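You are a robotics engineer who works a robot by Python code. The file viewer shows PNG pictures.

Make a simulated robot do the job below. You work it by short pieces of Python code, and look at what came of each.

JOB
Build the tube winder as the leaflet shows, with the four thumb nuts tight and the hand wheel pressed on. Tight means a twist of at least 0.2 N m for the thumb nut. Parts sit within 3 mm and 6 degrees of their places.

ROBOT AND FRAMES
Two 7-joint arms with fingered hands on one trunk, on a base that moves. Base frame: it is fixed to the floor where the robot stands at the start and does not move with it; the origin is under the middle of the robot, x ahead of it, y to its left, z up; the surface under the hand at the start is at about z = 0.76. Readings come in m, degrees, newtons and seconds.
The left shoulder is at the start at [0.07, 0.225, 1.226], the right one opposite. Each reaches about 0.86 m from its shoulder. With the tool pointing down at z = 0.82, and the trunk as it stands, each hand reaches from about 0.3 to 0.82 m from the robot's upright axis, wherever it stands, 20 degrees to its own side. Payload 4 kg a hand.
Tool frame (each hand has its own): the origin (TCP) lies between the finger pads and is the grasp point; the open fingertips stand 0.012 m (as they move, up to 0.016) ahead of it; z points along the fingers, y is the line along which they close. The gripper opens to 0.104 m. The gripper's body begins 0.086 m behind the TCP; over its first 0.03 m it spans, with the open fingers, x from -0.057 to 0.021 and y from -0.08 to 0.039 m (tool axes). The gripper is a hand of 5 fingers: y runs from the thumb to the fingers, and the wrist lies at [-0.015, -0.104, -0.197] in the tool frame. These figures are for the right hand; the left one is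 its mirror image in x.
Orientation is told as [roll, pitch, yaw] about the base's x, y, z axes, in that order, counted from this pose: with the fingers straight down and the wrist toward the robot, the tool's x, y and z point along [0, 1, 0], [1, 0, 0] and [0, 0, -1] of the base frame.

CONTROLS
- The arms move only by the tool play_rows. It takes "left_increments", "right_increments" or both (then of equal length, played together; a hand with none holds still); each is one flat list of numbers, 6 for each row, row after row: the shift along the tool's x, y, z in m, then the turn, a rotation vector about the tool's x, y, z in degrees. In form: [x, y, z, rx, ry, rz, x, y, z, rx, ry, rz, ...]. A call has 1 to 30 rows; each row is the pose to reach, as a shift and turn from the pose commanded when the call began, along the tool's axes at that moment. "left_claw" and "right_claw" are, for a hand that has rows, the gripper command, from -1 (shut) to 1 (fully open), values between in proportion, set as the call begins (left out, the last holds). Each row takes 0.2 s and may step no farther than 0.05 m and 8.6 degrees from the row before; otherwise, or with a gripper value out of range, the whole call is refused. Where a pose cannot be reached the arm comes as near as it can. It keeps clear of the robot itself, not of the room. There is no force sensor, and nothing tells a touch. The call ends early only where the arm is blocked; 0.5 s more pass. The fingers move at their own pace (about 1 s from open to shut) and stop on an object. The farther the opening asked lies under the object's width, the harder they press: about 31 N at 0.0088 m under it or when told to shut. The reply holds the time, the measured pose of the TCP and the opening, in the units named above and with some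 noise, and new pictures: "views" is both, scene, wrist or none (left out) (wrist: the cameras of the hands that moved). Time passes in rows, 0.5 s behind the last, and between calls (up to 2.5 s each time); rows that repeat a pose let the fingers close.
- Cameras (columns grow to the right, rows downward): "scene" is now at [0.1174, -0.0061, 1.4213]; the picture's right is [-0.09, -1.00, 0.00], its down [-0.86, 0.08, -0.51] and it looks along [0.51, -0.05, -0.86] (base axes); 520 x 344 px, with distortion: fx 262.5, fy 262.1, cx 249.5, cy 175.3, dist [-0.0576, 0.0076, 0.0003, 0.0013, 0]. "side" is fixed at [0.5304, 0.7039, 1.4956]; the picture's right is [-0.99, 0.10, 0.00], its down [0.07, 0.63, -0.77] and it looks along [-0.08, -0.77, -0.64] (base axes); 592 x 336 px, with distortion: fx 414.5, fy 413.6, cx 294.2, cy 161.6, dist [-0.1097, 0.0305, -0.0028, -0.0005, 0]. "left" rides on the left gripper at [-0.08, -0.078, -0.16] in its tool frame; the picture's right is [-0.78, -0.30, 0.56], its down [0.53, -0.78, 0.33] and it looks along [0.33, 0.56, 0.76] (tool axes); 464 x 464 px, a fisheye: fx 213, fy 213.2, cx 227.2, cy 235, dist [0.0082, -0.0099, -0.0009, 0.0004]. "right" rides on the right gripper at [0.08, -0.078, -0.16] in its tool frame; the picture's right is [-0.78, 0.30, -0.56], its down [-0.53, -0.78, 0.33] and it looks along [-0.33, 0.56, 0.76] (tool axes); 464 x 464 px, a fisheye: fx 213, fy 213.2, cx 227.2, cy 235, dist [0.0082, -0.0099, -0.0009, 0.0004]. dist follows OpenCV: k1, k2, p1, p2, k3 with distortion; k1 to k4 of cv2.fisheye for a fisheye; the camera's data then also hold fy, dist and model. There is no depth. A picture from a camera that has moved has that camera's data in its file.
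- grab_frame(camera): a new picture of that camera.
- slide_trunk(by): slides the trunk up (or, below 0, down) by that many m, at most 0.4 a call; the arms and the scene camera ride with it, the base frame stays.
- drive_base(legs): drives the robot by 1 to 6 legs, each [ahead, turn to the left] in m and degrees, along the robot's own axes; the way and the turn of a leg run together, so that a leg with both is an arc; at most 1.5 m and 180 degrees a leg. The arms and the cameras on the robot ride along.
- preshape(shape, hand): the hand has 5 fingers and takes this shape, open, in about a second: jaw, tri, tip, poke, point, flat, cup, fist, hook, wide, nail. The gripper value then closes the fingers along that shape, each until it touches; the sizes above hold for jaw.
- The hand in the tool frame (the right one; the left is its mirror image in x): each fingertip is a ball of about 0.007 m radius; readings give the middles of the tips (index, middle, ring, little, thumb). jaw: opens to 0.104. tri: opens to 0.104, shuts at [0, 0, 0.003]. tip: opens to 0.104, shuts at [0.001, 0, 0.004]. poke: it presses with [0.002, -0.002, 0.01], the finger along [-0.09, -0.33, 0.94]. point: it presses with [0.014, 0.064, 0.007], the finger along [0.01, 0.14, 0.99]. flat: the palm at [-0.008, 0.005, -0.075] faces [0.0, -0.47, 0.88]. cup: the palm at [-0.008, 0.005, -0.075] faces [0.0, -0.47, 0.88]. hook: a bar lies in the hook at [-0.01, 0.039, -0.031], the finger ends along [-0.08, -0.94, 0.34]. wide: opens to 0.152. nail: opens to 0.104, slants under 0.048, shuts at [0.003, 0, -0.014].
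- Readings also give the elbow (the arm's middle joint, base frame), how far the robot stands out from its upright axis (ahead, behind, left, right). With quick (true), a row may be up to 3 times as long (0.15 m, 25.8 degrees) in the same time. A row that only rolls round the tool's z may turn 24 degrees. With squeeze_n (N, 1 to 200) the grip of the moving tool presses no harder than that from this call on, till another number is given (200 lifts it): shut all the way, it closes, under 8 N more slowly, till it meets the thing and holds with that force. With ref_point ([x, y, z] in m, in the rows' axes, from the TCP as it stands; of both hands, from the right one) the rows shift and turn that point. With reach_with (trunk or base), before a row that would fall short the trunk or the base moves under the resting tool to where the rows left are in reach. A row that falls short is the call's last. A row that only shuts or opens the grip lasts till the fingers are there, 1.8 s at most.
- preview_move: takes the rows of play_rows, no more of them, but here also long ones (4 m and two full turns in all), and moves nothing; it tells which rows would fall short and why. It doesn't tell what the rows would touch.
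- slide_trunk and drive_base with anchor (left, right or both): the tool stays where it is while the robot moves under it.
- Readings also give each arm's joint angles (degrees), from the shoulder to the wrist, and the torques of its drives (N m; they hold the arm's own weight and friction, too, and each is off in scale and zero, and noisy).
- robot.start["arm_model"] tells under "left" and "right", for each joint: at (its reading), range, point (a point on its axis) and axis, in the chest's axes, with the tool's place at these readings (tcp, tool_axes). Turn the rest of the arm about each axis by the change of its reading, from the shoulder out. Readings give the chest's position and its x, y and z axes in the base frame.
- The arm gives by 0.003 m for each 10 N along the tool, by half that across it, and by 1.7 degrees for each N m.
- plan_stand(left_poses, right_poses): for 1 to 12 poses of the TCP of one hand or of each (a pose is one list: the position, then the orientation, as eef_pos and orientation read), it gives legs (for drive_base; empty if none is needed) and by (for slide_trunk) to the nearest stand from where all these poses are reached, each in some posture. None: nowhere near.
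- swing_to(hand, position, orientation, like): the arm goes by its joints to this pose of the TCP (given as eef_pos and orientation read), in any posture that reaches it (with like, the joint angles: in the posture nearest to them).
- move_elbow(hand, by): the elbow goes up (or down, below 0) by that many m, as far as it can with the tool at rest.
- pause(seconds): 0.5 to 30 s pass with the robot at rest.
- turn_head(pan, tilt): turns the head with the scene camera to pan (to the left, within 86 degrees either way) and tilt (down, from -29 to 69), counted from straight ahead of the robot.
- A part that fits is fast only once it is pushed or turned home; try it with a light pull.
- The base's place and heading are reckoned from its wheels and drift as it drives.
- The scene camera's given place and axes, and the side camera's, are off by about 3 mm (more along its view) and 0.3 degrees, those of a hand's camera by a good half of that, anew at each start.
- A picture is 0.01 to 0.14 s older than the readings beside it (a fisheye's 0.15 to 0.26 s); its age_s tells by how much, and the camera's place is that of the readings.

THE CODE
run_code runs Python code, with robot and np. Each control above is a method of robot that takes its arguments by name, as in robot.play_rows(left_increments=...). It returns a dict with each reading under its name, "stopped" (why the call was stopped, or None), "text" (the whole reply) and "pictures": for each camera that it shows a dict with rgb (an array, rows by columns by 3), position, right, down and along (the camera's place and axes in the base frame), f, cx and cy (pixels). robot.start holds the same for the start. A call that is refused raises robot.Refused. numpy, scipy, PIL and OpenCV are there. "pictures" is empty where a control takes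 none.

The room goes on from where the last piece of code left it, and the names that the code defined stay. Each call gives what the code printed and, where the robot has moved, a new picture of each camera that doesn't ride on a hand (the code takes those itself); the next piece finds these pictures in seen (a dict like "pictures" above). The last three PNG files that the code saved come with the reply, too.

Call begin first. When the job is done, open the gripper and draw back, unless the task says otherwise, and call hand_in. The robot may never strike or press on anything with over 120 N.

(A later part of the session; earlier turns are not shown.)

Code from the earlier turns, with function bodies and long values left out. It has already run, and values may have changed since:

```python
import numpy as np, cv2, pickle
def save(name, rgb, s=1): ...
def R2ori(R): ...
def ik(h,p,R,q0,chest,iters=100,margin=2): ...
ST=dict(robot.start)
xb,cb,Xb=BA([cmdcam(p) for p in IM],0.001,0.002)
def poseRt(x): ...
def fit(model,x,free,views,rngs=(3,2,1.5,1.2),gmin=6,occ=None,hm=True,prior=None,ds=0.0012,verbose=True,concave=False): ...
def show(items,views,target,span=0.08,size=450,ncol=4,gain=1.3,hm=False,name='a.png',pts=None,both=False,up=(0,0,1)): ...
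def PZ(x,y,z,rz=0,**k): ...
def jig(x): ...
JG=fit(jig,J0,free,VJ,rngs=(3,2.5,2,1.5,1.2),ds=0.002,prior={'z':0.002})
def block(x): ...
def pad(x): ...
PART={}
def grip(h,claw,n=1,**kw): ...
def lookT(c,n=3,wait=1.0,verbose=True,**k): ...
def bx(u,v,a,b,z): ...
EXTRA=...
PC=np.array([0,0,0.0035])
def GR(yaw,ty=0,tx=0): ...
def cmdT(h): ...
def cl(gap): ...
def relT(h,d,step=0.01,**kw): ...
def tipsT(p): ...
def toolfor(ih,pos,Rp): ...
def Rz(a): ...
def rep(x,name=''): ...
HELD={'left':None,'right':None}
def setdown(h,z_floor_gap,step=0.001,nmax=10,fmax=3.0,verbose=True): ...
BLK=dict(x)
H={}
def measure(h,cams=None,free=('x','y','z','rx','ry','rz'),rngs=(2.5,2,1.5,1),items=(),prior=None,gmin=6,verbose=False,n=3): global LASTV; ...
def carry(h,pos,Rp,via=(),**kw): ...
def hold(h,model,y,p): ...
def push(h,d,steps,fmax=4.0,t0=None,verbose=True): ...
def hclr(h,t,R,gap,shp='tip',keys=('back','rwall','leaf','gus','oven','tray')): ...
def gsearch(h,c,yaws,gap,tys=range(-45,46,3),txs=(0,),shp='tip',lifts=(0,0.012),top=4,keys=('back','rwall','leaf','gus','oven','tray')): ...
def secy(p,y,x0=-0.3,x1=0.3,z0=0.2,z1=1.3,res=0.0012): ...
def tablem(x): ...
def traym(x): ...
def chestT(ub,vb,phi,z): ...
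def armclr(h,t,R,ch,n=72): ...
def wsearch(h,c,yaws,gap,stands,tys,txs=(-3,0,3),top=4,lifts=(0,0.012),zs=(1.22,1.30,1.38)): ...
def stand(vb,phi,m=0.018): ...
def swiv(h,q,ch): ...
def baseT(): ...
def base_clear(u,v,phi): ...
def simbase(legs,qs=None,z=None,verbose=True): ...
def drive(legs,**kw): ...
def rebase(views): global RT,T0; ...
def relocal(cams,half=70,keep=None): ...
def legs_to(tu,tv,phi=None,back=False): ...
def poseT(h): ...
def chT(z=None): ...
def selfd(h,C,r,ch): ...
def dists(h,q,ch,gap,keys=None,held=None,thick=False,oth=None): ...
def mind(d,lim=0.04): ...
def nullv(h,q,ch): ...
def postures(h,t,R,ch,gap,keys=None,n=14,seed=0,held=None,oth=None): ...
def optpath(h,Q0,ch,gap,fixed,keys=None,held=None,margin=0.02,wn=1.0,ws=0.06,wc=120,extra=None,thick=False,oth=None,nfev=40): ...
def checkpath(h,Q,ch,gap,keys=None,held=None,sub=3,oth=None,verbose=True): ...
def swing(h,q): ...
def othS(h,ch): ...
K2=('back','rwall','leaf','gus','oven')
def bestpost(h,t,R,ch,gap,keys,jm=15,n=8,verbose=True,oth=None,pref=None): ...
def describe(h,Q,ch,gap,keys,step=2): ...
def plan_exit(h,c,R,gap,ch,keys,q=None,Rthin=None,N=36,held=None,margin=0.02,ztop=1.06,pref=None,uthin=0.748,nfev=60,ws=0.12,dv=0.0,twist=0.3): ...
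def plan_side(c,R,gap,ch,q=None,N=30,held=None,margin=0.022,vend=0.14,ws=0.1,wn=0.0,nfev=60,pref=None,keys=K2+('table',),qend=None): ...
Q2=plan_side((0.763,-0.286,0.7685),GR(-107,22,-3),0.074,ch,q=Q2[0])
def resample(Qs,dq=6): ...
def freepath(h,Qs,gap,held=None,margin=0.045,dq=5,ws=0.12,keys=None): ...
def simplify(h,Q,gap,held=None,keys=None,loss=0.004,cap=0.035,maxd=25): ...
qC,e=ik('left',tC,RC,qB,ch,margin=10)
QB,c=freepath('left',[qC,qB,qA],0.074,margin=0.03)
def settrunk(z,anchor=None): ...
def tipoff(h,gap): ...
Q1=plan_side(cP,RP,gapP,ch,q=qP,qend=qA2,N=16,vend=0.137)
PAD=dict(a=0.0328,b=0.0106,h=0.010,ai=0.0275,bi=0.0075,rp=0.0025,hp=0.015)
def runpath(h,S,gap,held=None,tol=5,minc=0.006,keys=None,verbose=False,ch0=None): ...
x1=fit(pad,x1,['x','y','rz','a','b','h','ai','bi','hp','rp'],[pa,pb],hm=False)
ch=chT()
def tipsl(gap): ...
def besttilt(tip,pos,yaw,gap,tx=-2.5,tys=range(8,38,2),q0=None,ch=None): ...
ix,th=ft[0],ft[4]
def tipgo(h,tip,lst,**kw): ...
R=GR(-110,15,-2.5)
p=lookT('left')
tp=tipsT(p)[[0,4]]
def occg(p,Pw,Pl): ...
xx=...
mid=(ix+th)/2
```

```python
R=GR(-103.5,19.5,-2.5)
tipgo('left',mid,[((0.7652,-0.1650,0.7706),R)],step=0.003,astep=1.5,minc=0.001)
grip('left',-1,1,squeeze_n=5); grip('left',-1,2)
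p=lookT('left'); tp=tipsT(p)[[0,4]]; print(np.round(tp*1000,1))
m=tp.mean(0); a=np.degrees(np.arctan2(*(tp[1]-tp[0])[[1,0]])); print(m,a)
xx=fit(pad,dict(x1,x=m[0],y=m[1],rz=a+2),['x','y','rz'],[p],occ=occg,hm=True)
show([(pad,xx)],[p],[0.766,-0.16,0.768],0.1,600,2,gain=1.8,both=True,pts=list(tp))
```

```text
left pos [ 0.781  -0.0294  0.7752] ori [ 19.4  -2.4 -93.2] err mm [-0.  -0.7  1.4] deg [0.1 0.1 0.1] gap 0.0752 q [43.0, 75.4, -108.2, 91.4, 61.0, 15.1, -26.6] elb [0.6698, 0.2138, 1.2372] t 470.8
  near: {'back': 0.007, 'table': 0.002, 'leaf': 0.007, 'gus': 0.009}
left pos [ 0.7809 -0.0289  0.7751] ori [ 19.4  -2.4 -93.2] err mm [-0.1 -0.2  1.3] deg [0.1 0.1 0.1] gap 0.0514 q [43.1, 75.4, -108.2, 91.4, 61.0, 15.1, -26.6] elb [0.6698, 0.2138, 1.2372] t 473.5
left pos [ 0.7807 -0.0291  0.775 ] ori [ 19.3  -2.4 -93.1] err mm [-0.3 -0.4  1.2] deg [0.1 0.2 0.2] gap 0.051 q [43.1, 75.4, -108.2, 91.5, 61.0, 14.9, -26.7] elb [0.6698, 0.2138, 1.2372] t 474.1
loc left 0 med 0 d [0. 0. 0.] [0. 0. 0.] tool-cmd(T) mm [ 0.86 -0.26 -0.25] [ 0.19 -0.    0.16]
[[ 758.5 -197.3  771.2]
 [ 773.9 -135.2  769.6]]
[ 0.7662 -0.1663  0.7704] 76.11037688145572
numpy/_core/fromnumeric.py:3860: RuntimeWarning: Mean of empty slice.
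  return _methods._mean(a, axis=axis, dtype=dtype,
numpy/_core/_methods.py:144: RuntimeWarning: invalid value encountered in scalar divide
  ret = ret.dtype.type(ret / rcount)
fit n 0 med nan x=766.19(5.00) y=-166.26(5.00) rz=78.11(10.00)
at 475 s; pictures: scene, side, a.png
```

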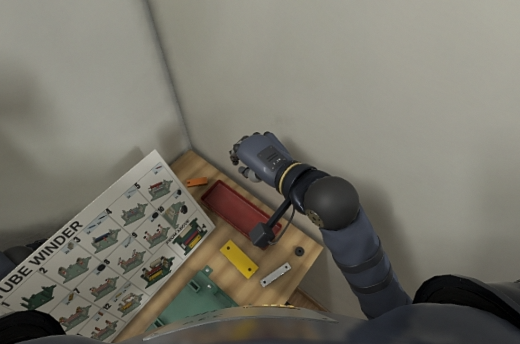

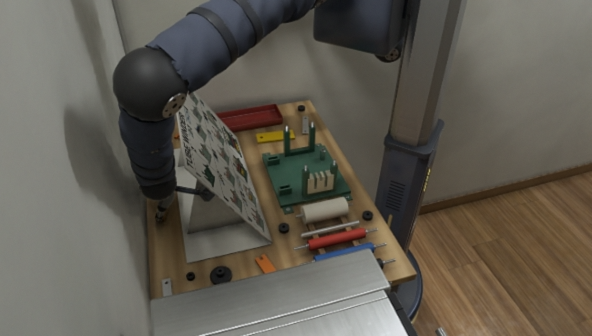

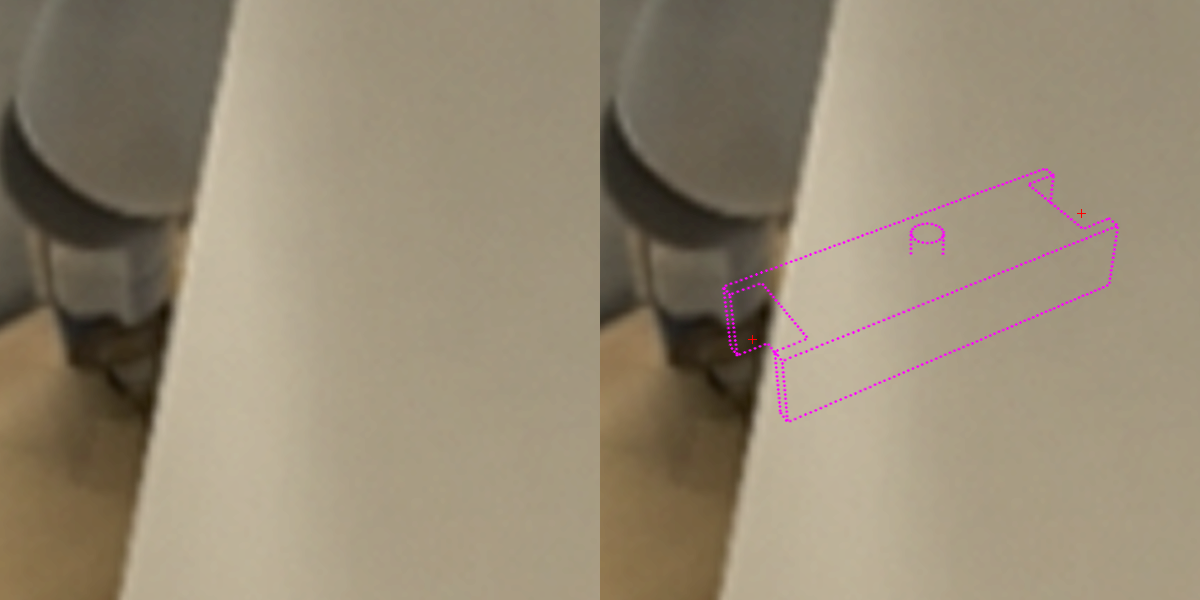

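```python
grip('left',-1,2,squeeze_n=10)
tipgo('left',mid,[((0.7652,-0.1650,0.776),R),((0.762,-0.160,0.788),GR(-112,24,-4))],step=0.004,astep=2,minc=0.001)
p=lookT('left'); tp=tipsT(p)[[0,4]]; print(np.round(tp*1000,1))
m=tp.mean(0); a=np.degrees(np.arctan2(*(tp[1]-tp[0])[[1,0]])); print(m,a)
PAD={k:x1[k] for k in PAD}
xx=dict(x1,x=m[0],y=m[1],z=m[2]-0.0094,rz=0.,R0=cmdT('left')[1]@R.T@Rz(77))
xx=fit(pad,xx,['x','y','z','rx','ry','rz'],[p],occ=occg,hm=True,prior={'x':0.002,'y':0.002,'z':0.001,'rx':4,'ry':4,'rz':4})
show([(pad,xx)],[p],m,0.1,600,2,gain=1.8,both=True,pts=list(tp))
```

```text
left pos [ 0.7808 -0.0291  0.7751] ori [ 19.5  -2.5 -93.2] err mm [-0.2 -0.4  1.3] deg [ 0.  -0.   0.1] gap 0.049 q [43.1, 75.4, -108.2, 91.4, 60.9, 15.1, -26.6] elb [0.6698, 0.2138, 1.2372] t 475.8
left pos [ 0.7769 -0.0243  0.7909] ori [  24.1   -4.  -101.8] err mm [ 0.2 -0.3 -0.2] deg [-0.  -0.1  0. ] gap 0.0491 q [46.3, 77.9, -112.3, 92.3, 48.4, 20.6, -23.0] elb [0.6656, 0.2213, 1.2493] t 477.6
  near: {'back': 0.017, 'table': 0.019, 'leaf': 0.01, 'gus': 0.032}
loc left 0 med 0 d [0. 0. 0.] [0. 0. 0.] tool-cmd(T) mm [-0.52 -1.14 -0.4 ] [ 0.07 -0.02  0.03]
[[ 748.  -192.1  788.7]
 [ 772.4 -132.3  786. ]]
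[ 0.7602 -0.1622  0.7874] 67.84612123125208
fit n 154 med 0.28 x=759.75(0.65) y=-161.42(1.02) z=777.86(0.73) rx=-0.21(1.37) ry=-0.05(1.44) rz=-0.32(1.18)
at 479 s; pictures: scene, side, a.png
```

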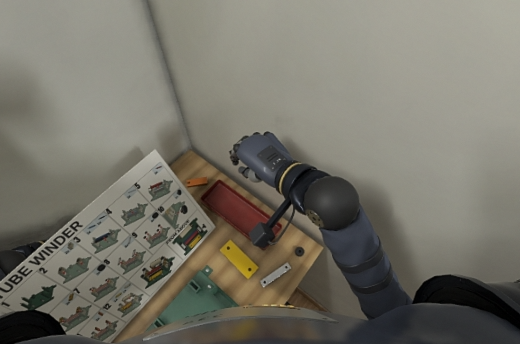

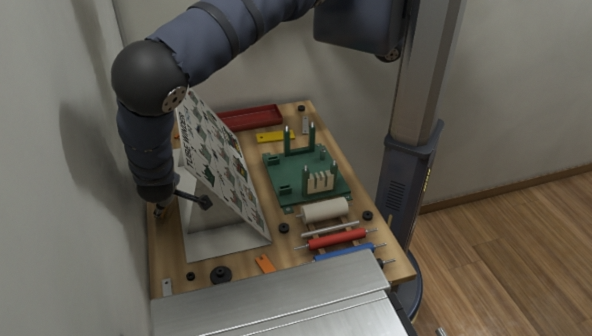

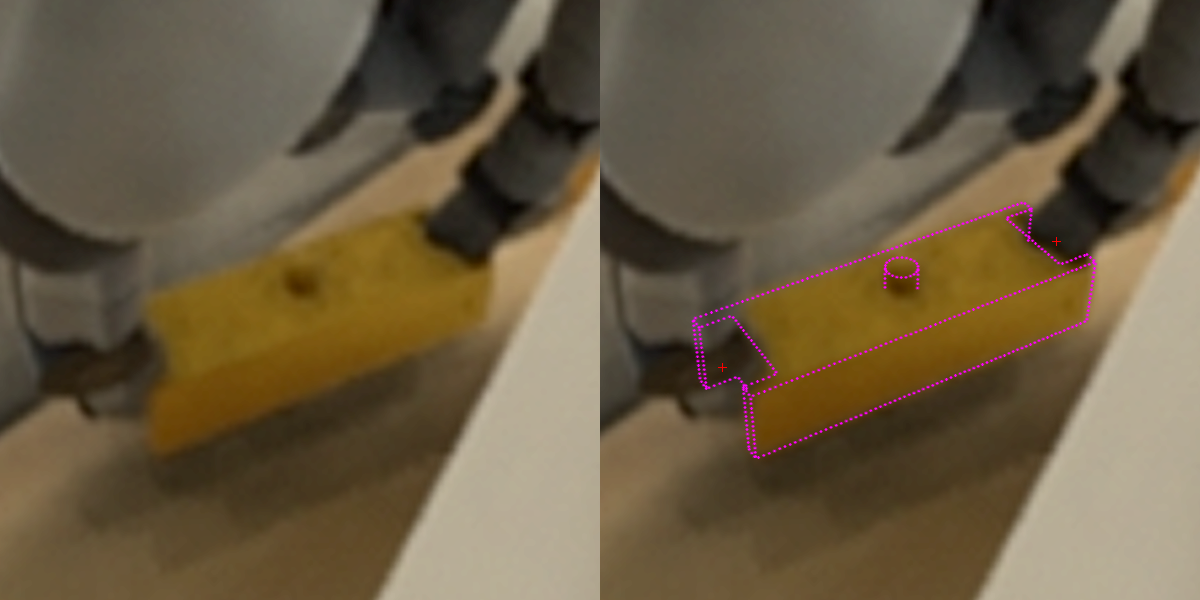

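```python
hold('left',pad,xx,p); gapH=0.049; ch1=(ch[0]*[1,1,0]+[0,0,1.3264],ch[1]); ch=chT(); print(ch[0])
ih=H['left'][2]
for z in (1.30,1.33,1.38):
  for tg,rz in [((0.462,-0.197,0.773),90),((0.495,-0.345,0.761),90)]:
    t,Rt=toolfor(ih,tg,Rz(rz)); print(z,tg,np.round(R2ori(Rt)),end=' ')
    bestpost('left',t,Rt,chT(z),gapH,('back','rwall','leaf','gus','oven','jig','rolls','tray'),n=4,oth=othS('left',chT(z)),pref=qC)
```

```text
[ 0.2163 -0.1899  1.3164]
1.3 (0.462, -0.197, 0.773) [ 19.  -2. -90.] [  19.   55. -114.  126.  133.   69. -109.] {'jig': 2} arm {} [0.654 0.057 1.105]
1.3 (0.495, -0.345, 0.761) [ 19.  -2. -90.] [  4.  39. -71. 116. -24. -56.  37.] {'leaf': 28, 'gus': 29, 'jig': 10} arm {'leaf': 38} [0.582 0.036 1.034]
1.33 (0.462, -0.197, 0.773) [ 19.  -2. -90.] [  21.   52. -116.  119.  132.   68. -105.] {'jig': 2} arm {} [0.652 0.043 1.123]
1.33 (0.495, -0.345, 0.761) [ 19.  -2. -90.] [ 12.  39. -82. 110. -27. -55.  48.] {'leaf': 28, 'gus': 29, 'jig': 10} arm {'leaf': 32} [0.603 0.012 1.067]
1.38 (0.462, -0.197, 0.773) [ 19.  -2. -90.] [  20.   47. -118.  108.  131.   66.  -98.] {'jig': 2} arm {} [0.641 0.023 1.152]
1.38 (0.495, -0.345, 0.761) [ 19.  -2. -90.] [  18.   36.  -93.   99.  149.   53. -119.] {'leaf': 28, 'gus': 29, 'jig': 10} arm {} [ 0.613 -0.022  1.114]
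at 479 s; pictures: none, as the robot has not moved
```

```python
S=simplify('left',Q1[4:],gapH,held=HELD['left']); print(len(S))
runpath('left',S,gapH,held=HELD['left'],verbose=True,ch0=ch1)
ch=chT(); t,Rt=toolfor(ih,(0.462,-0.197,0.773+0.05),Rz(90))
qT,e=ik('left',t,Rt,[21,52,-116,119,132,68,-105],ch); print(np.round(qT),e)
q0=np.array(ST['left_joint angles'])
Q,c=freepath('left',[q0,QB[len(QB)//2],qC,qT],gapH,held=HELD['left'],margin=0.04)
S=simplify('left',Q,gapH,held=HELD['left']); describe('left',S,ch,gapH,None,1); chS=ch
```

```text
2
  dt 1.0 chest 1.3126 elbow mm 10 err [ 0.1  0.1 -0.1] {'back': 18, 'leaf': 17}
  dt 1.2 chest 1.3126 elbow mm 2 err [0.1 1.2 0.7] {'back': 23}
left at [ 0.755 -0.036  0.879] [  43.6   -8.3 -120.2] q [46.9, 96.9, -124.3, 94.6, 44.4, 51.6, -40.8] chest 1.3126 {'back': 23}
[  22.   58. -117.  133.  134.   73. -112.] 2.998181774278334e-05
path clearance mm {'back': (23, 0), 'oven': (26, 6), 'leaf': (29, 4), 'gus': (35, 0), 'jig': (33, 22), 'rolls': (33, 9)}
0 [  47.   97. -124.   95.   44.   52.  -41.] [ 0.755 -0.036  0.881] [  44.   -8. -120.] ball [0.711 0.136 1.018] {}
1 [  34.  100. -129.  102.   68.   48.  -56.] [0.692 0.071 0.854] [  33.    3. -104.] ball [0.621 0.187 1.032] {}
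2 [  25.   97. -133.  111.   78.   50.  -65.] [0.581 0.087 0.843] [  22.    5. -100.] ball [0.538 0.184 1.04 ] {}
3 [  23.   95. -134.  114.   81.   51.  -69.] [0.549 0.074 0.842] [ 19.   4. -99.] ball [0.514 0.172 1.04 ] {}
4 [  22.   92. -134.  117.   84.   52.  -72.] [0.524 0.048 0.843] [ 17.   2. -98.] ball [0.495 0.152 1.039] {}
5 [  21.   84. -131.  123.   95.   57.  -81.] [ 0.51  -0.035  0.839] [ 18.  -4. -95.] ball [0.473 0.087 1.023] {}
6 [  23.   68. -122.  131.  117.   67. -100.] [ 0.502 -0.158  0.84 ] [ 22.  -8. -90.] ball [ 0.443 -0.029  1.013] {}
7 [  22.   58. -117.  133.  134.   73. -112.] [ 0.463 -0.197  0.836] [ 19.  -2. -90.] ball [ 0.412 -0.085  1.023] {}
at 481 s; pictures: scene, side
```

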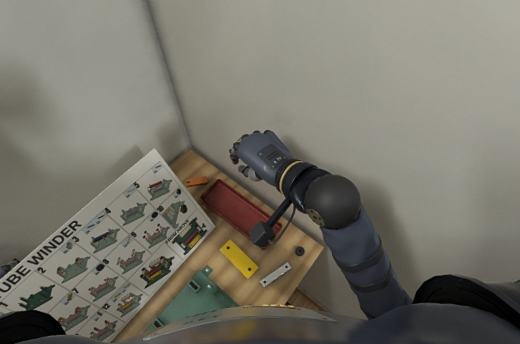

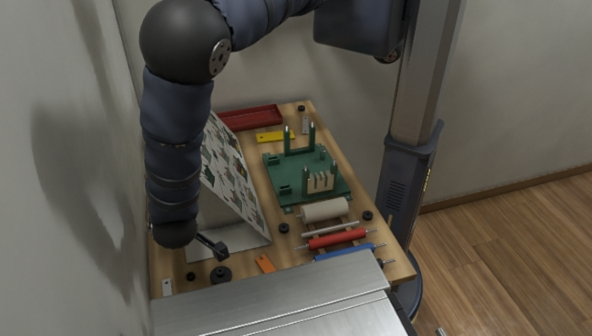

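```python
Sback=list(S)
runpath('left',S,gapH,held=HELD['left'],verbose=True,ch0=chS)
carry('left',(0.462,-0.197,0.773+0.022),Rz(90),step=0.01,minc=0.003)
y,vs,chg=measure('left',cams=['left'],verbose=True); rep(y); print(chg)
show([(pad,y),(jig,JG)],vs,[0.462,-0.197,0.795],0.16,600,2,gain=1.6,both=True)
```

```text
dt 0.6 chest 1.3126 elbow mm 1 err [-0.2  0.1 -0.9] {'back': 22}
  dt 1.2 chest 1.3162 elbow mm 4 err [ 0.4  0.2 -2.2] {}
  dt 1.0 chest 1.3162 elbow mm 3 err [-0.7 -1.  -0. ] {}
  dt 0.8 chest 1.3141 elbow mm 3 err [ 0.3 -0.9  0.1] {}
  dt 0.8 chest 1.3141 elbow mm 2 err [-0.6  0.3 -0.3] {}
  dt 0.9 chest 1.3126 elbow mm 4 err [ 0.1 -0.9  0.3] {}
  dt 1.3 chest 1.3129 elbow mm 4 err [ 1.5  0.5 -0.2] {}
  dt 1.0 chest 1.3129 elbow mm 5 err [-0.6 -0.7  0.6] {}
left at [ 0.463 -0.197  0.836] [ 19.4  -2.2 -90.2] q [20.7, 58.0, -115.4, 133.3, 133.2, 72.5, -113.0] chest 1.3129 {}
left pos [ 0.4913 -0.1136  0.8072] ori [ 19.6  -2.3 -80. ] err mm [ 0.7 -0.4 -0.6] deg [-0.  -0.2 -0. ] gap 0.0487 q [19.8, 55.8, -114.8, 127.4, 132.4, 70.1, -109.8] elb [0.6338, 0.1734, 1.1211] t 489.5
  near: {'table': 0.035, 'jig': 0.015, 'held_jig': 0.017}
loc left 46 med 0.037 d [-0.1  -0.91 -0.74] [-0.04 -0.08 -0.11] tool-cmd(T) mm [ 0.74 -1.51 -0.63] [-0.21 -0.35  0.07]
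fit n 200 med 0.14 x=462.78(0.75) y=-199.31(0.63) z=794.79(0.70) rx=0.14(0.94) ry=-2.43(0.84) rz=0.31(0.83)
 at [ 462.78 -199.31  794.79] rpy [-2.78  0.08 90.37]
0.0008576267001326389
at 490 s; pictures: scene, side, a.png
```

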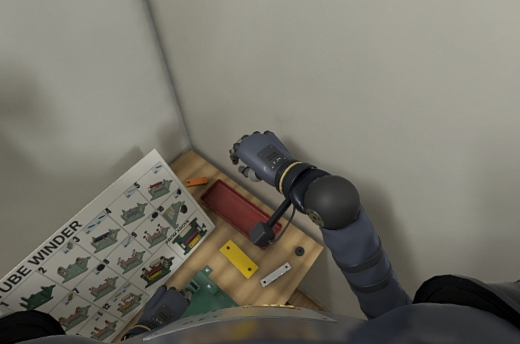

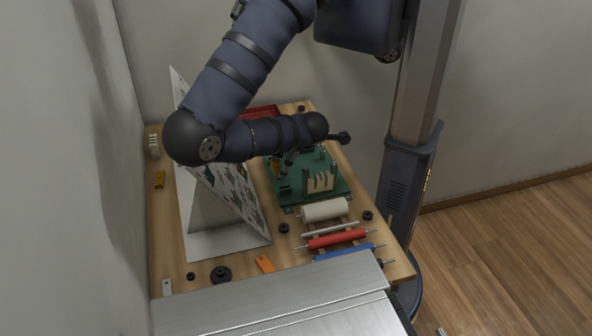

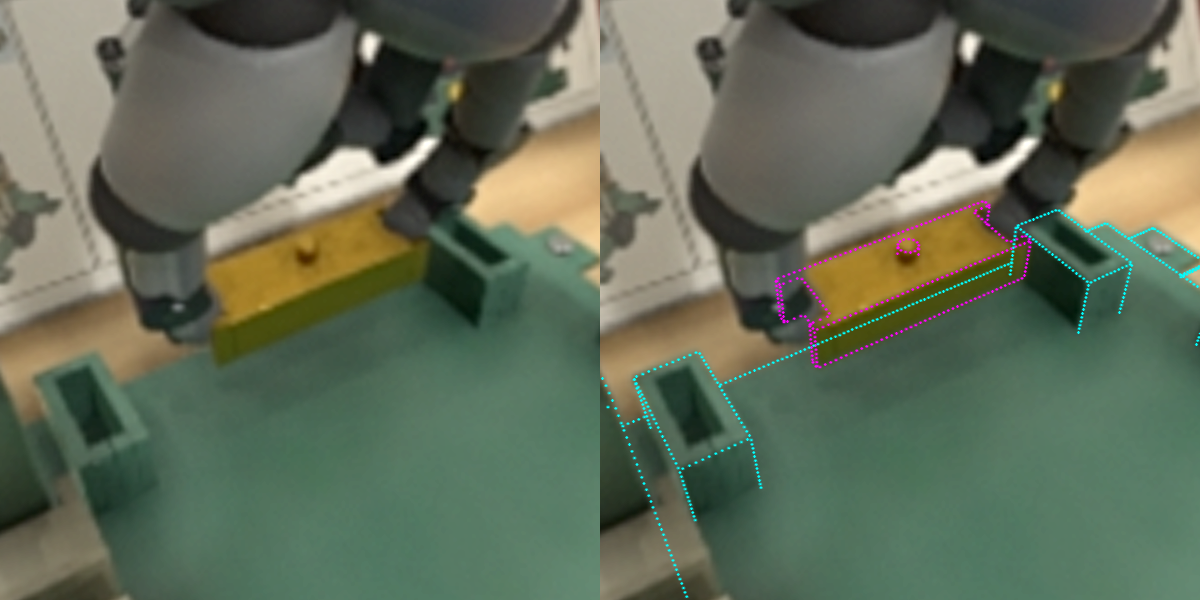

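```python
relT('left',[-0.002,0.002,-0.018],step=0.005,minc=0.0,quiet=True)
hit=setdown('left',0,0.001,7,1.8); print(hit)
relT('left',[0,0,0.0003],minc=-0.004,quiet=True)
grip('left',cl(0.066),3); HELD['left']=None
relT('left',[0,0,0.03],step=0.005,minc=-0.004)
p=lookT('left')
x=fit(pad,PZ(0.461,-0.197,0.773,90.3,**PAD),['x','y','rz','h','a','b'],[p]); PART['pad1']=(pad,x)
show([(pad,x)],[p],poseRt(x)[1],0.12,500,2,gain=1.5,both=True)
```

```text
z 0.7888 F [-0.3  0.5  1. ]
  z 0.7878 F [-0.2  0.5  0.8]
  z 0.7868 F [-0.2  0.6  0.9]
  z 0.7858 F [-0.5  0.3  0.1]
  z 0.7848 F [-0.5  0.  -2.9]
True
left pos [ 0.4893 -0.1124  0.7855] ori [ 19.8  -2.3 -80. ] err mm [ 1.  -0.8  0.4] deg [-0.  -0.4 -0. ] gap 0.0648 q [18.7, 53.9, -114.4, 122.9, 131.5, 69.0, -107.5] elb [0.6307, 0.1643, 1.1104] t 499.7
left pos [ 0.4882 -0.1125  0.8154] ori [ 19.7  -2.3 -80. ] err mm [-0.1 -0.9  0.3] deg [-0.  -0.3 -0. ] gap 0.0661 q [19.0, 56.4, -114.5, 129.0, 132.1, 70.9, -110.9] elb [0.6335, 0.1749, 1.125] t 501.4
  near: {'jig': 0.013}
loc left 46 med 0.041 d [ 1.53 -0.41  0.48] [-0.01 -0.11 -0.  ] tool-cmd(T) mm [-0.21 -1.59  0.11] [-0.22 -0.4   0.09]
fit n 290 med 0.14 x=461.54(0.27) y=-197.54(0.24) rz=90.06(0.34) h=12.93(0.31) a=31.73(0.32) b=10.70(0.16)
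at 502 s; pictures: scene, side, a.png
```

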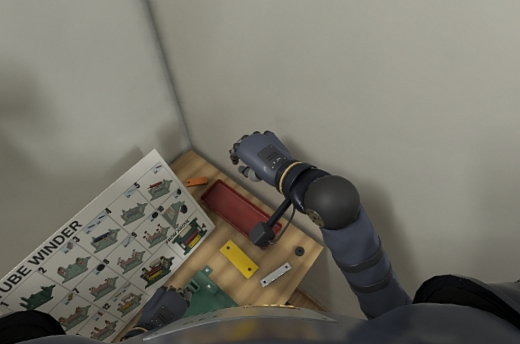

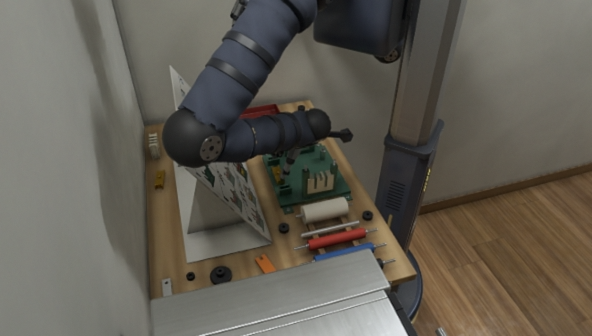

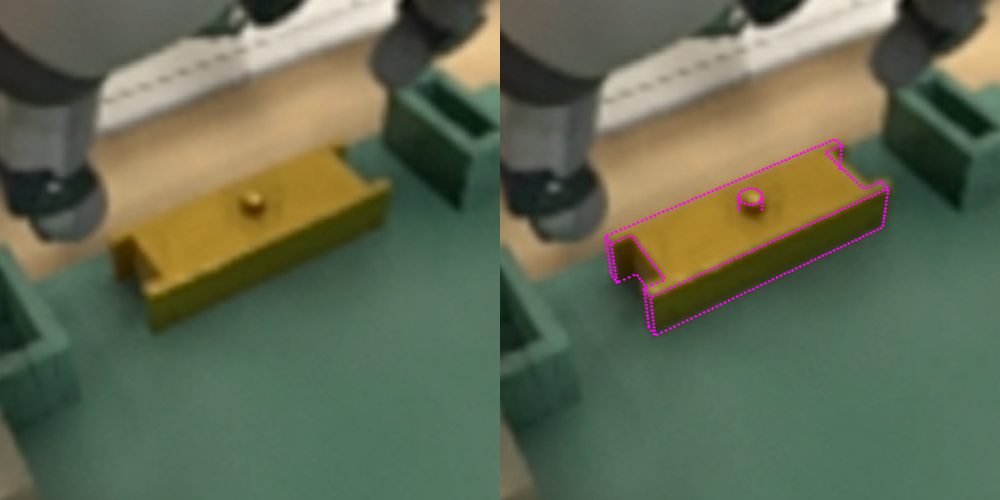

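```python
EXTRA['pad1']=[bx(0.4615,-0.1975,0.011,0.033,0.791)]
relT('left',[0,0,0.02],claw=cl(0.074),quiet=True)
runpath('left',Sback[::-1],0.074,ch0=chS)
pa=lookT('left')
x2=fit(pad,PZ(0.763,-0.280,0.761,82,**PAD),['x','y','rz'],[pa],occ=occg)
xb=fit(block,PZ(0.768,-0.417,0.761,90,**BLK),['x','y','rz'],[pa],occ=occg)
show([(pad,x2),(block,xb)],[pa],[0.763,-0.31,0.775],0.14,600,2,gain=1.8,both=True)
```

```text
dt 0.6 chest 1.3127 elbow mm 8 err [ 0.1 -0.5 -1.5] {}
  dt 1.1 chest 1.3113 elbow mm 8 err [ 0.1  1.1 -0.9] {}
left at [ 0.755 -0.036  0.881] [  43.6   -8.2 -120.4] q [35.7, 96.8, -114.2, 95.0, 46.0, 52.5, -41.3] chest 1.3083 {'back': 20, 'gus': 28}
loc left 0 med 0 d [0. 0. 0.] [0. 0. 0.] tool-cmd(T) mm [ 0.37 -1.5   0.06] [-0.01  0.15  0.18]
fit n 279 med 0.22 x=764.03(0.27) y=-280.25(0.81) rz=82.49(0.74)
Traceback (most recent call last):
  File "code117", line 6, in <module>
    xb=fit(block,PZ(0.768,-0.417,0.761,90,**BLK),['x','y','rz'],[pa],occ=occg)
                 ~~^^^^^^^^^^^^^^^^^^^^^^^^^^^^^
TypeError: PZ() got multiple values for argument 'x'
at 512 s; pictures: scene, side
```

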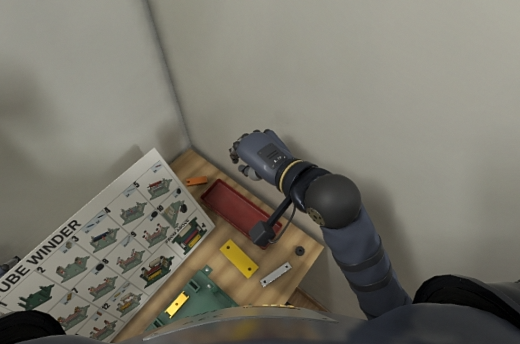

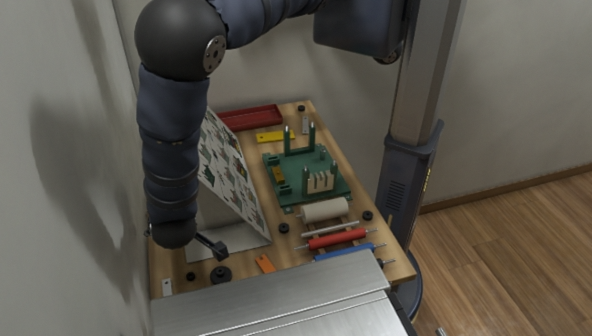

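```python
BLK={k:v for k,v in BLK.items() if k not in('x','y','z','rx','ry','rz','R0')}; print(BLK)
xb=fit(block,PZ(0.768,-0.417,0.761,90,**BLK),['x','y','rz'],[pa],occ=occg)
show([(pad,x2),(block,xb)],[pa],[0.763,-0.31,0.775],0.14,600,2,gain=1.8,both=True)
qc=Q2[0]
for z in (1.31,1.335,1.36):
  for yaw in (-103,-105,-107):
    o=besttilt(mid,(0.764,-0.280,0.7706),yaw,0.074,tys=range(14,28),ch=chT(z)); R=GR(yaw,o[0],-2.5)
    print(z,yaw,o[0],end=' '); bestpost('left',o[2],R,chT(z),0.074,K2,n=1,pref=Q2[0])
```

```text
{'a': 0.0328, 'b': 0.010620509668064538, 'h': 0.047, 'ai': 0.02754620426728708, 'bi': 0.0075, 'su': 0.013534325251843535, 'sw': 0.0033, 'z1': 0.012, 'z2': 0.035}
fit n 560 med 0.6 x=769.96(0.51) y=-412.14(1.73) rz=87.09(0.95)
1.31 -103 21 [  66.   60. -129.   92.  115.   16.  -68.] {'back': 10, 'leaf': 9, 'gus': 20} arm {'back': 16, 'leaf': 9} [0.734 0.002 1.225]
1.31 -105 22 [  67.   60. -132.   92.  111.   17.  -65.] {'back': 12, 'leaf': 10, 'gus': 18} arm {'back': 15, 'leaf': 10} [ 0.736 -0.002  1.228]
1.31 -107 22 [  67.   60. -132.   91.  -76.  -16.  120.] {'back': 12, 'leaf': 14, 'gus': 17} arm {'back': 14, 'leaf': 14} [ 0.736 -0.003  1.228]
1.335 -103 21 [  63.   57. -130.   87.  109.   19.  -60.] {'back': 10, 'leaf': 9, 'gus': 20} arm {'back': 17, 'leaf': 9} [ 0.733 -0.015  1.235]
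1.335 -105 21 [  63.   57. -131.   87.  103.   18.  -55.] {'back': 11, 'leaf': 12, 'gus': 19} arm {'back': 16, 'leaf': 12} [ 0.734 -0.016  1.236]
1.335 -107 22 [  63.   57. -131.   86.   99.   18.  -54.] {'back': 12, 'leaf': 13, 'gus': 17} arm {'back': 17, 'leaf': 13} [ 0.734 -0.016  1.235]
1.36 -103 20 [  61.   53. -132.   81.  101.   21.  -49.] {'back': 8, 'leaf': 11, 'gus': 22} arm {'back': 19, 'leaf': 11} [ 0.731 -0.033  1.244]
1.36 -105 21 [  59.   53. -129.   81.   98.   20.  -50.] {'back': 11, 'leaf': 11, 'gus': 19} arm {'back': 21, 'leaf': 11} [ 0.729 -0.027  1.241]
1.36 -107 22 [  59.   53. -131.   81.   95.   21.  -48.] {'back': 12, 'leaf': 12, 'gus': 17} arm {'back': 20, 'leaf': 12} [ 0.73  -0.03   1.242]
at 512 s; pictures: a.png
```

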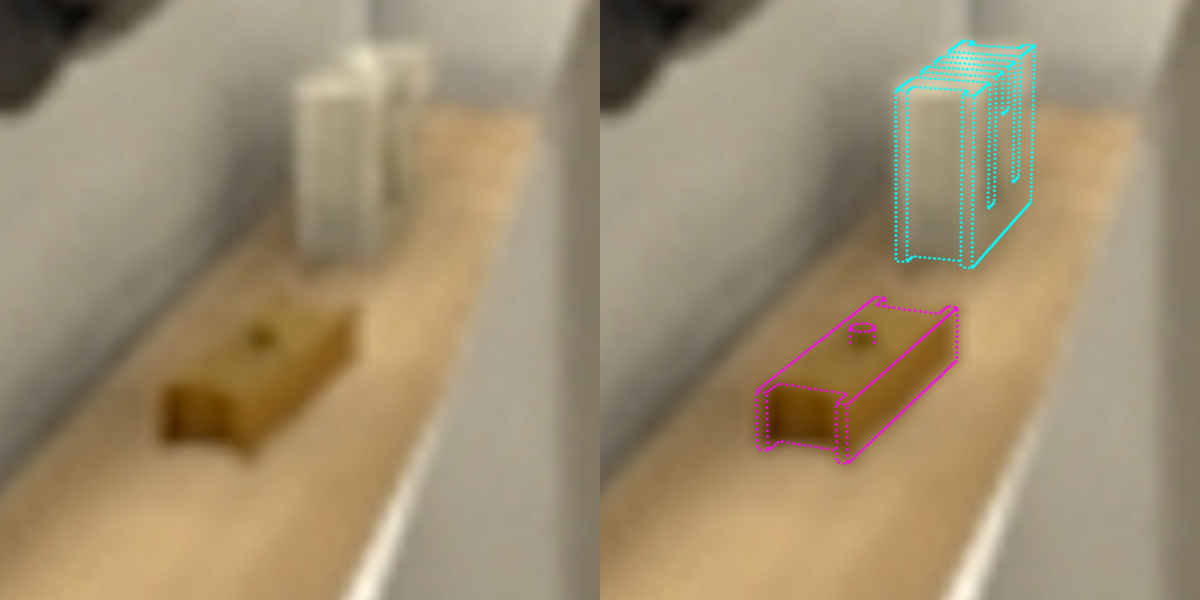

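```python
PART['blockB']=(block,xb)
settrunk(1.345,anchor='both'); ch=chT(); chS=ch
cP=np.array((0.764,-0.280,0.771)); RP=GR(-105,21,-2.5)
qP,e=ik('left',cP-RP@PC,RP,[61,55,-130,84,100,19,-52],ch); print(np.round(qP),mind(dists('left',qP,ch,0.074)))
qA3,_=ik('left',*cmdT('left'),[44,92,-125,90,48,54,-43],ch); print(np.round(qA3),ST['left_joint angles'])
Q2=plan_side(cP,RP,0.074,ch,q=qP,qend=qA3,N=26,vend=0.136)
describe('left',Q2,ch,0.074,K2+('table',),1)
```

```text
left pos [0.7491 0.0991 0.881 ] ori [  43.4   -8.4 -109.9] err mm [-0.7  1.6 -0. ] deg [-0.1  0.2  0.3] gap 0.0728 q [37.7, 89.9, -120.4, 88.6, 50.9, 55.9, -44.7] elb [0.6265, 0.2588, 1.3254] t 513.3
right pos [ 0.5668 -0.3887  1.0628] ori [  0.  -30.   -0.4] err mm [-1.5  0.9  0.7] deg [-0.1  0.1 -0.2] gap 0.005 q [-8.1, 13.2, -31.2, 138.7, 5.5, -57.8, 2.7] elb [0.1126, -0.4131, 1.023] t 513.3
chest [0.2462, -0.1506, 1.3445] [-0.841, 0.099]
[  62.   56. -130.   84.  100.   19.  -52.] {'back': 10, 'table': 2, 'leaf': 12, 'gus': 19}
[  43.   90. -126.   89.   51.   56.  -45.] [37.7, 89.9, -120.4, 88.6, 50.9, 55.9, -44.7]
path clearance mm {'back': (10, 0), 'table': (14, 0), 'leaf': (9, 0), 'gus': (13, 4)}
0 [  62.   56. -130.   84.  100.   19.  -52.] [ 0.763 -0.28   0.774] [  21.   -3. -105.] ball [ 0.737 -0.156  0.959] {'back': 10, 'table': 2, 'leaf': 12, 'gus': 19}
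1 [  63.   57. -130.   87.  102.   18.  -55.] [ 0.763 -0.28   0.786] [  21.   -3. -105.] ball [ 0.737 -0.156  0.971] {'back': 10, 'table': 14, 'leaf': 9}
2 [  64.   59. -132.   89.   91.   22.  -54.] [ 0.762 -0.283  0.803] [  28.   -4. -113.] ball [ 0.737 -0.145  0.976] {'back': 16, 'leaf': 14, 'gus': 19}
3 [  65.   62. -132.   91.   81.   28.  -53.] [ 0.759 -0.293  0.831] [  34.   -8. -119.] ball [ 0.735 -0.132  0.985] {'back': 16, 'leaf': 15, 'gus': 19}
4 [  66.   65. -132.   93.   72.   35.  -53.] [ 0.754 -0.302  0.863] [  42.  -12. -126.] ball [ 0.734 -0.121  0.993] {'back': 17, 'leaf': 17, 'gus': 18}
5 [  67.   67. -132.   94.   64.   41.  -54.] [ 0.75  -0.307  0.897] [  52.  -14. -134.] ball [ 0.738 -0.11   1.002] {'back': 17, 'leaf': 20, 'gus': 15}
6 [  67.   69. -132.   94.   55.   44.  -56.] [ 0.746 -0.3    0.911] [  58.  -11. -141.] ball [ 0.744 -0.097  1.005] {'back': 16, 'leaf': 19, 'gus': 15}
7 [  66.   70. -132.   93.   51.   45.  -57.] [ 0.743 -0.286  0.908] [  60.   -8. -145.] ball [ 0.747 -0.084  1.004] {'back': 17, 'leaf': 20, 'gus': 16}
8 [  65.   71. -132.   93.   48.   46.  -56.] [ 0.742 -0.272  0.905] [  60.   -8. -145.] ball [ 0.747 -0.071  1.002] {'back': 18, 'leaf': 21, 'gus': 17}
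9 [  64.   73. -132.   93.   48.   46.  -55.] [ 0.742 -0.259  0.902] [  59.   -8. -144.] ball [ 0.745 -0.059  1.001] {'back': 19, 'leaf': 21, 'gus': 18}
10 [  63.   74. -132.   93.   48.   47.  -54.] [ 0.74  -0.247  0.9  ] [  58.   -9. -143.] ball [ 0.742 -0.047  1.   ] {'back': 21, 'leaf': 21, 'gus': 22}
11 [  62.   75. -131.   93.   48.   48.  -53.] [ 0.741 -0.234  0.897] [  56.  -10. -141.] ball [ 0.74  -0.035  0.999] {'back': 22, 'leaf': 22}
12 [  61.   76. -131.   93.   48.   49.  -52.] [ 0.742 -0.221  0.895] [  55.  -10. -140.] ball [ 0.739 -0.022  0.998] {'back': 21, 'leaf': 21}
13 [  60.   77. -131.   92.   47.   49.  -51.] [ 0.744 -0.208  0.893] [  54.  -11. -138.] ball [ 0.738 -0.01   0.998] {'back': 20, 'leaf': 19}
14 [  59.   78. -130.   92.   47.   50.  -50.] [ 0.745 -0.195  0.891] [  53.  -11. -137.] ball [0.737 0.002 0.997] {'back': 19, 'leaf': 18}
15 [  57.   79. -130.   92.   48.   51.  -49.] [ 0.746 -0.181  0.889] [  52.  -12. -135.] ball [0.735 0.014 0.997] {'back': 19, 'leaf': 19}
16 [  56.   81. -130.   91.   48.   52.  -48.] [ 0.746 -0.168  0.888] [  51.  -12. -133.] ball [0.732 0.026 0.998] {'back': 20, 'leaf': 20}
17 [  54.   82. -129.   91.   49.   52.  -47.] [ 0.747 -0.154  0.887] [  50.  -13. -131.] ball [0.729 0.038 0.999] {'back': 21}
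18 [  53.   83. -129.   91.   49.   53.  -46.] [ 0.748 -0.141  0.887] [  49.  -13. -129.] ball [0.726 0.051 1.   ] {'back': 21}
19 [  52.   84. -128.   91.   50.   54.  -46.] [ 0.75  -0.127  0.888] [  48.  -14. -127.] ball [0.724 0.063 1.003] {'back': 20, 'gus': 20}
20 [  51.   85. -128.   91.   50.   55.  -45.] [ 0.752 -0.113  0.888] [  47.  -14. -125.] ball [0.722 0.075 1.005] {'back': 19, 'gus': 19}
21 [  49.   86. -127.   91.   51.   55.  -44.] [ 0.754 -0.099  0.888] [  46.  -13. -124.] ball [0.719 0.087 1.008] {'back': 18, 'gus': 18}
22 [  48.   87. -127.   90.   51.   55.  -44.] [ 0.754 -0.083  0.885] [  45.  -12. -123.] ball [0.717 0.099 1.009] {'back': 19, 'gus': 19}
23 [  46.   88. -127.   90.   51.   55.  -44.] [ 0.753 -0.067  0.883] [  44.  -11. -122.] ball [0.714 0.112 1.011] {'back': 20, 'gus': 21}
24 [  45.   89. -126.   89.   51.   56.  -45.] [ 0.753 -0.051  0.881] [  44.  -10. -121.] ball [0.712 0.124 1.014] {'back': 21}
25 [  43.   90. -126.   89.   51.   56.  -45.] [ 0.755 -0.036  0.881] [  44.   -8. -120.] ball [0.711 0.136 1.018] {'back': 18}
at 513 s; pictures: scene, side
```

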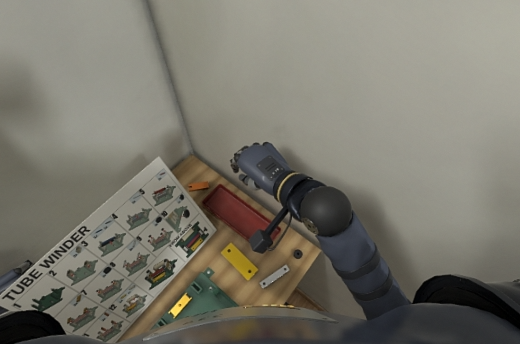

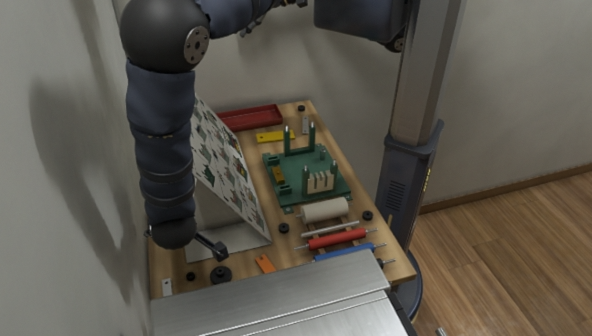

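```python
S=simplify('left',Q2[::-1][:-2],0.074,loss=0.002,maxd=14); print(len(S)); Scor=list(S)
runpath('left',S,0.074,verbose=True,ch0=chS)
pb=lookT('left'); tp=tipsT(pb)[[0,4]]; print(np.round(tp*1000,1))
x2b=fit(pad,x2,['x','y','rz'],[pb],occ=occg)
show([(pad,x2b)],[pb],[0.763,-0.28,0.775],0.12,600,2,gain=1.8,both=True,pts=list(tp)); save('b.png',pb['rgb'],2)
```

```text
9
  dt 1.1 chest 1.3445 elbow mm 5 err [ 0.  -0.  -0.3] {'back': 20, 'leaf': 25, 'gus': 18}
  dt 1.3 chest 1.3465 elbow mm 8 err [-0.1 -0.7  0.1] {'back': 18, 'leaf': 22, 'gus': 19}
  dt 0.9 chest 1.3465 elbow mm 11 err [ 0.6 -0.1 -0.8] {'back': 17, 'leaf': 20, 'gus': 17}
  dt 0.8 chest 1.3463 elbow mm 15 err [-0.7  1.  -0.1] {'back': 16, 'leaf': 20, 'gus': 14}
  dt 0.8 chest 1.3431 elbow mm 13 err [-0.9 -1.1  0.4] {'back': 17, 'leaf': 21, 'gus': 15}
  dt 0.9 chest 1.3431 elbow mm 12 err [ 0.3 -0.4 -0. ] {'back': 17, 'leaf': 17, 'gus': 19}
  dt 0.9 chest 1.3435 elbow mm 3 err [-0.6 -1.   0.3] {'back': 17, 'leaf': 15, 'gus': 18}
  dt 0.9 chest 1.3435 elbow mm 9 err [-0.9 -0.2 -0.2] {'back': 17, 'leaf': 13, 'gus': 18}
left at [ 0.762 -0.283  0.803] [  27.7   -4.1 -113.3] q [61.8, 60.2, -127.6, 88.8, 88.7, 19.9, -54.1] chest 1.3435 {'back': 17, 'table': 28, 'leaf': 13, 'gus': 18}
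loc left 0 med 0 d [0. 0. 0.] [0. 0. 0.] tool-cmd(T) mm [ 0.42 -0.75 -1.19] [-0.12 -0.03 -0.13]
[[ 746.6 -325.3  800.9]
 [ 781.9 -243.8  795.8]]
fit n 225 med 0.24 x=763.89(0.17) y=-279.99(0.26) rz=82.36(0.47)
at 522 s; pictures: scene, side, a.png, b.png
```

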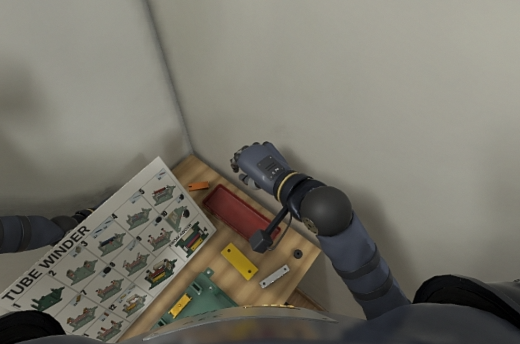

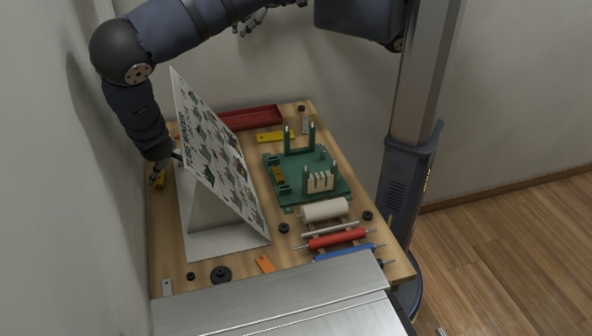

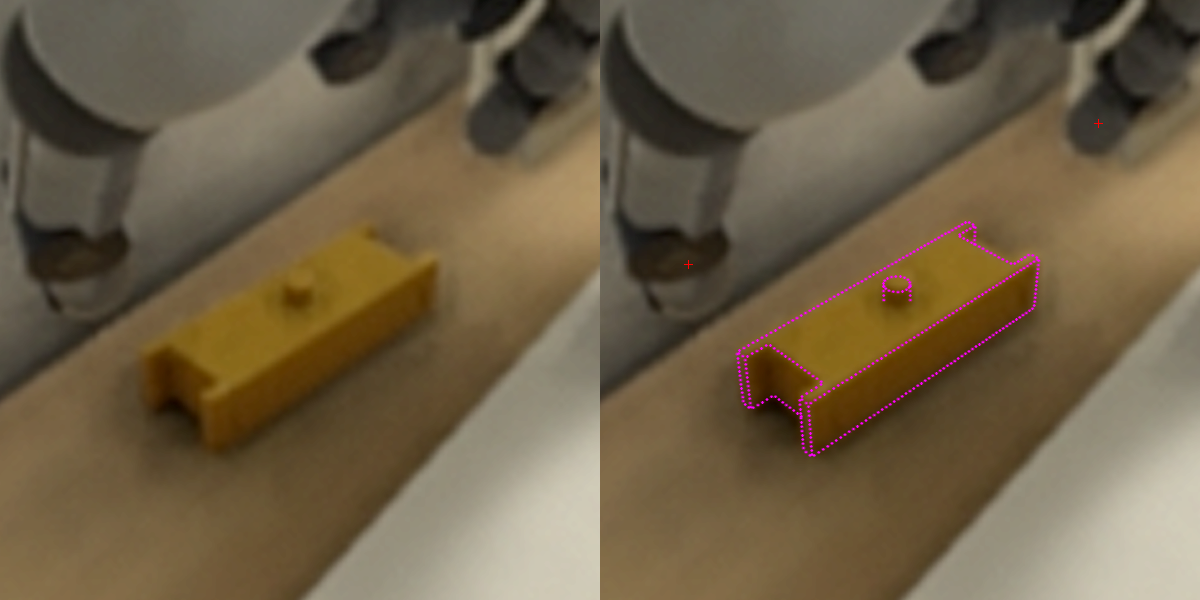

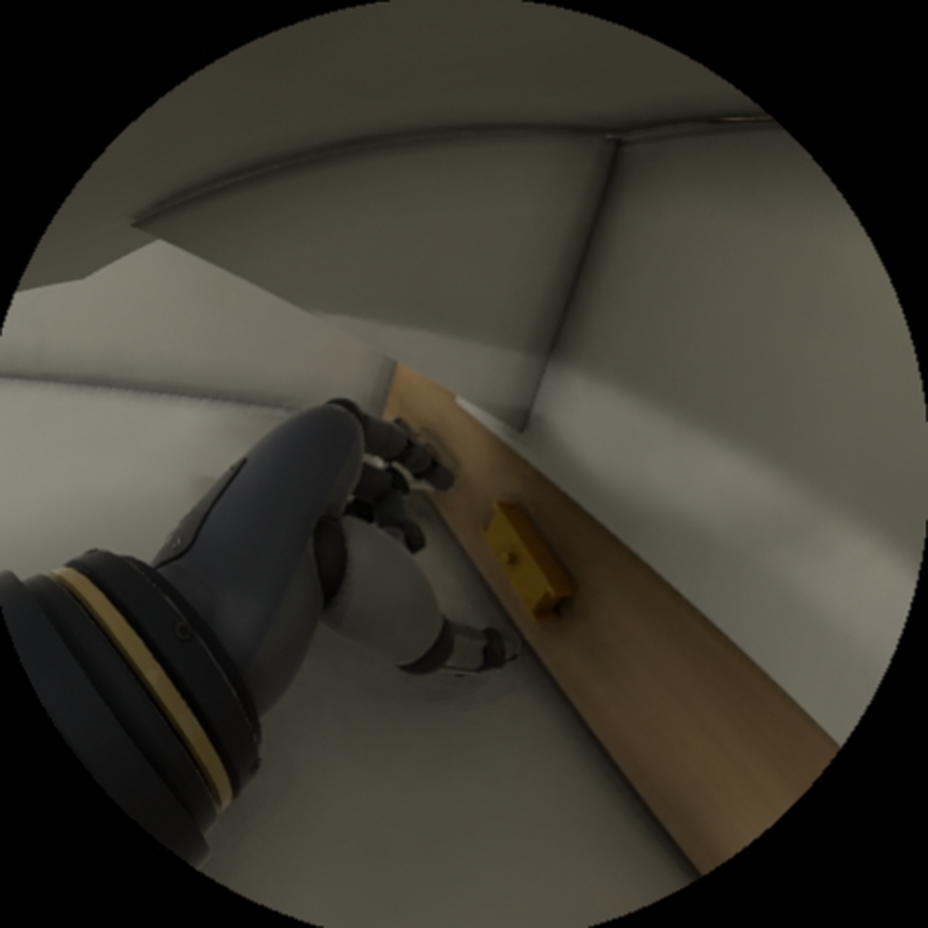

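```python
R=GR(-104.5,21,-2.5); ft=np.array(ST['left_fingertips']); mid=(ft[0]+ft[4])/2
tipgo('left',mid,[((0.763,-0.280,0.782),GR(-107,23,-2.5)),((0.7635,-0.2795,0.7712),R)],step=0.005,astep=2,minc=0.001)
grip('left',-1,1,squeeze_n=5); grip('left',-1,2)
g=ST['left_finger_gap']
if 0.047<g<0.055:
    grip('left',-1,2,squeeze_n=10)
    tipgo('left',mid,[((0.7635,-0.2795,0.777),R),((0.7625,-0.281,0.790),GR(-111,26,-3.5))],step=0.004,astep=2,minc=0.001)
p=lookT('left'); tp=tipsT(p)[[0,4]]; print(np.round(tp*1000,1))
m=tp.mean(0)
xx=dict(x2,x=m[0],y=m[1],z=m[2]-0.0094,rz=0.,R0=cmdT('left')[1]@R.T@Rz(76))
xx=fit(pad,xx,['x','y','z','rx','ry','rz'],[p],occ=occg,hm=True,prior={'x':0.002,'y':0.002,'z':0.001,'rx':4,'ry':4,'rz':4})
show([(pad,xx)],[p],m,0.1,600,2,gain=1.8,both=True,pts=list(tp))
```

```text
left pos [ 0.8011 -0.1403  0.7738] ori [ 21.1  -2.5 -94.1] err mm [ 1.2  0.8 -0.7] deg [-0.  -0.1  0.2] gap 0.0728 q [56.0, 58.0, -121.0, 85.0, 100.8, 15.1, -57.2] elb [0.7131, 0.1237, 1.2288] t 523.6
  near: {'back': 0.009, 'table': 0.002, 'leaf': 0.01, 'gus': 0.021}
left pos [ 0.8008 -0.1404  0.7741] ori [ 21.1  -2.5 -94.1] err mm [ 0.9  0.7 -0.4] deg [-0.  -0.1  0.2] gap 0.0517 q [56.0, 58.0, -121.0, 85.1, 101.0, 15.1, -57.4] elb [0.7131, 0.1237, 1.2288] t 525.1
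left pos [ 0.8011 -0.1404  0.7739] ori [ 21.1  -2.5 -94.1] err mm [ 1.2  0.7 -0.6] deg [-0.  -0.1  0.2] gap 0.0509 q [56.0, 58.0, -121.0, 85.0, 100.9, 15.1, -57.3] elb [0.7131, 0.1237, 1.2288] t 525.7
left pos [ 0.801  -0.1406  0.774 ] ori [ 21.1  -2.5 -94.1] err mm [ 1.1  0.5 -0.5] deg [-0.  -0.1  0.2] gap 0.0493 q [56.0, 58.0, -121.0, 85.1, 100.9, 15.1, -57.3] elb [0.7131, 0.1237, 1.2288] t 526.4
left pos [ 0.7998 -0.1429  0.7933] ori [  25.9   -3.5 -100.9] err mm [ 0.9 -0.4  0.1] deg [ 0.   0.1 -0.1] gap 0.0492 q [57.1, 60.5, -121.4, 87.9, 91.0, 16.7, -56.1] elb [0.7109, 0.1358, 1.2375] t 528.1
  near: {'back': 0.018, 'table': 0.02, 'leaf': 0.009, 'gus': 0.023}
loc left 0 med 0 d [0. 0. 0.] [0. 0. 0.] tool-cmd(T) mm [ 0.4  -0.57 -0.31] [-0.01  0.17 -0.08]
[[ 752.1 -312.   792.2]
 [ 773.8 -250.9  788.5]]
fit n 158 med 0.22 x=760.84(0.68) y=-280.27(1.00) z=780.21(0.71) rx=-0.51(1.11) ry=1.06(1.36) rz=2.88(1.04)
at 529 s; pictures: scene, side, a.png
```

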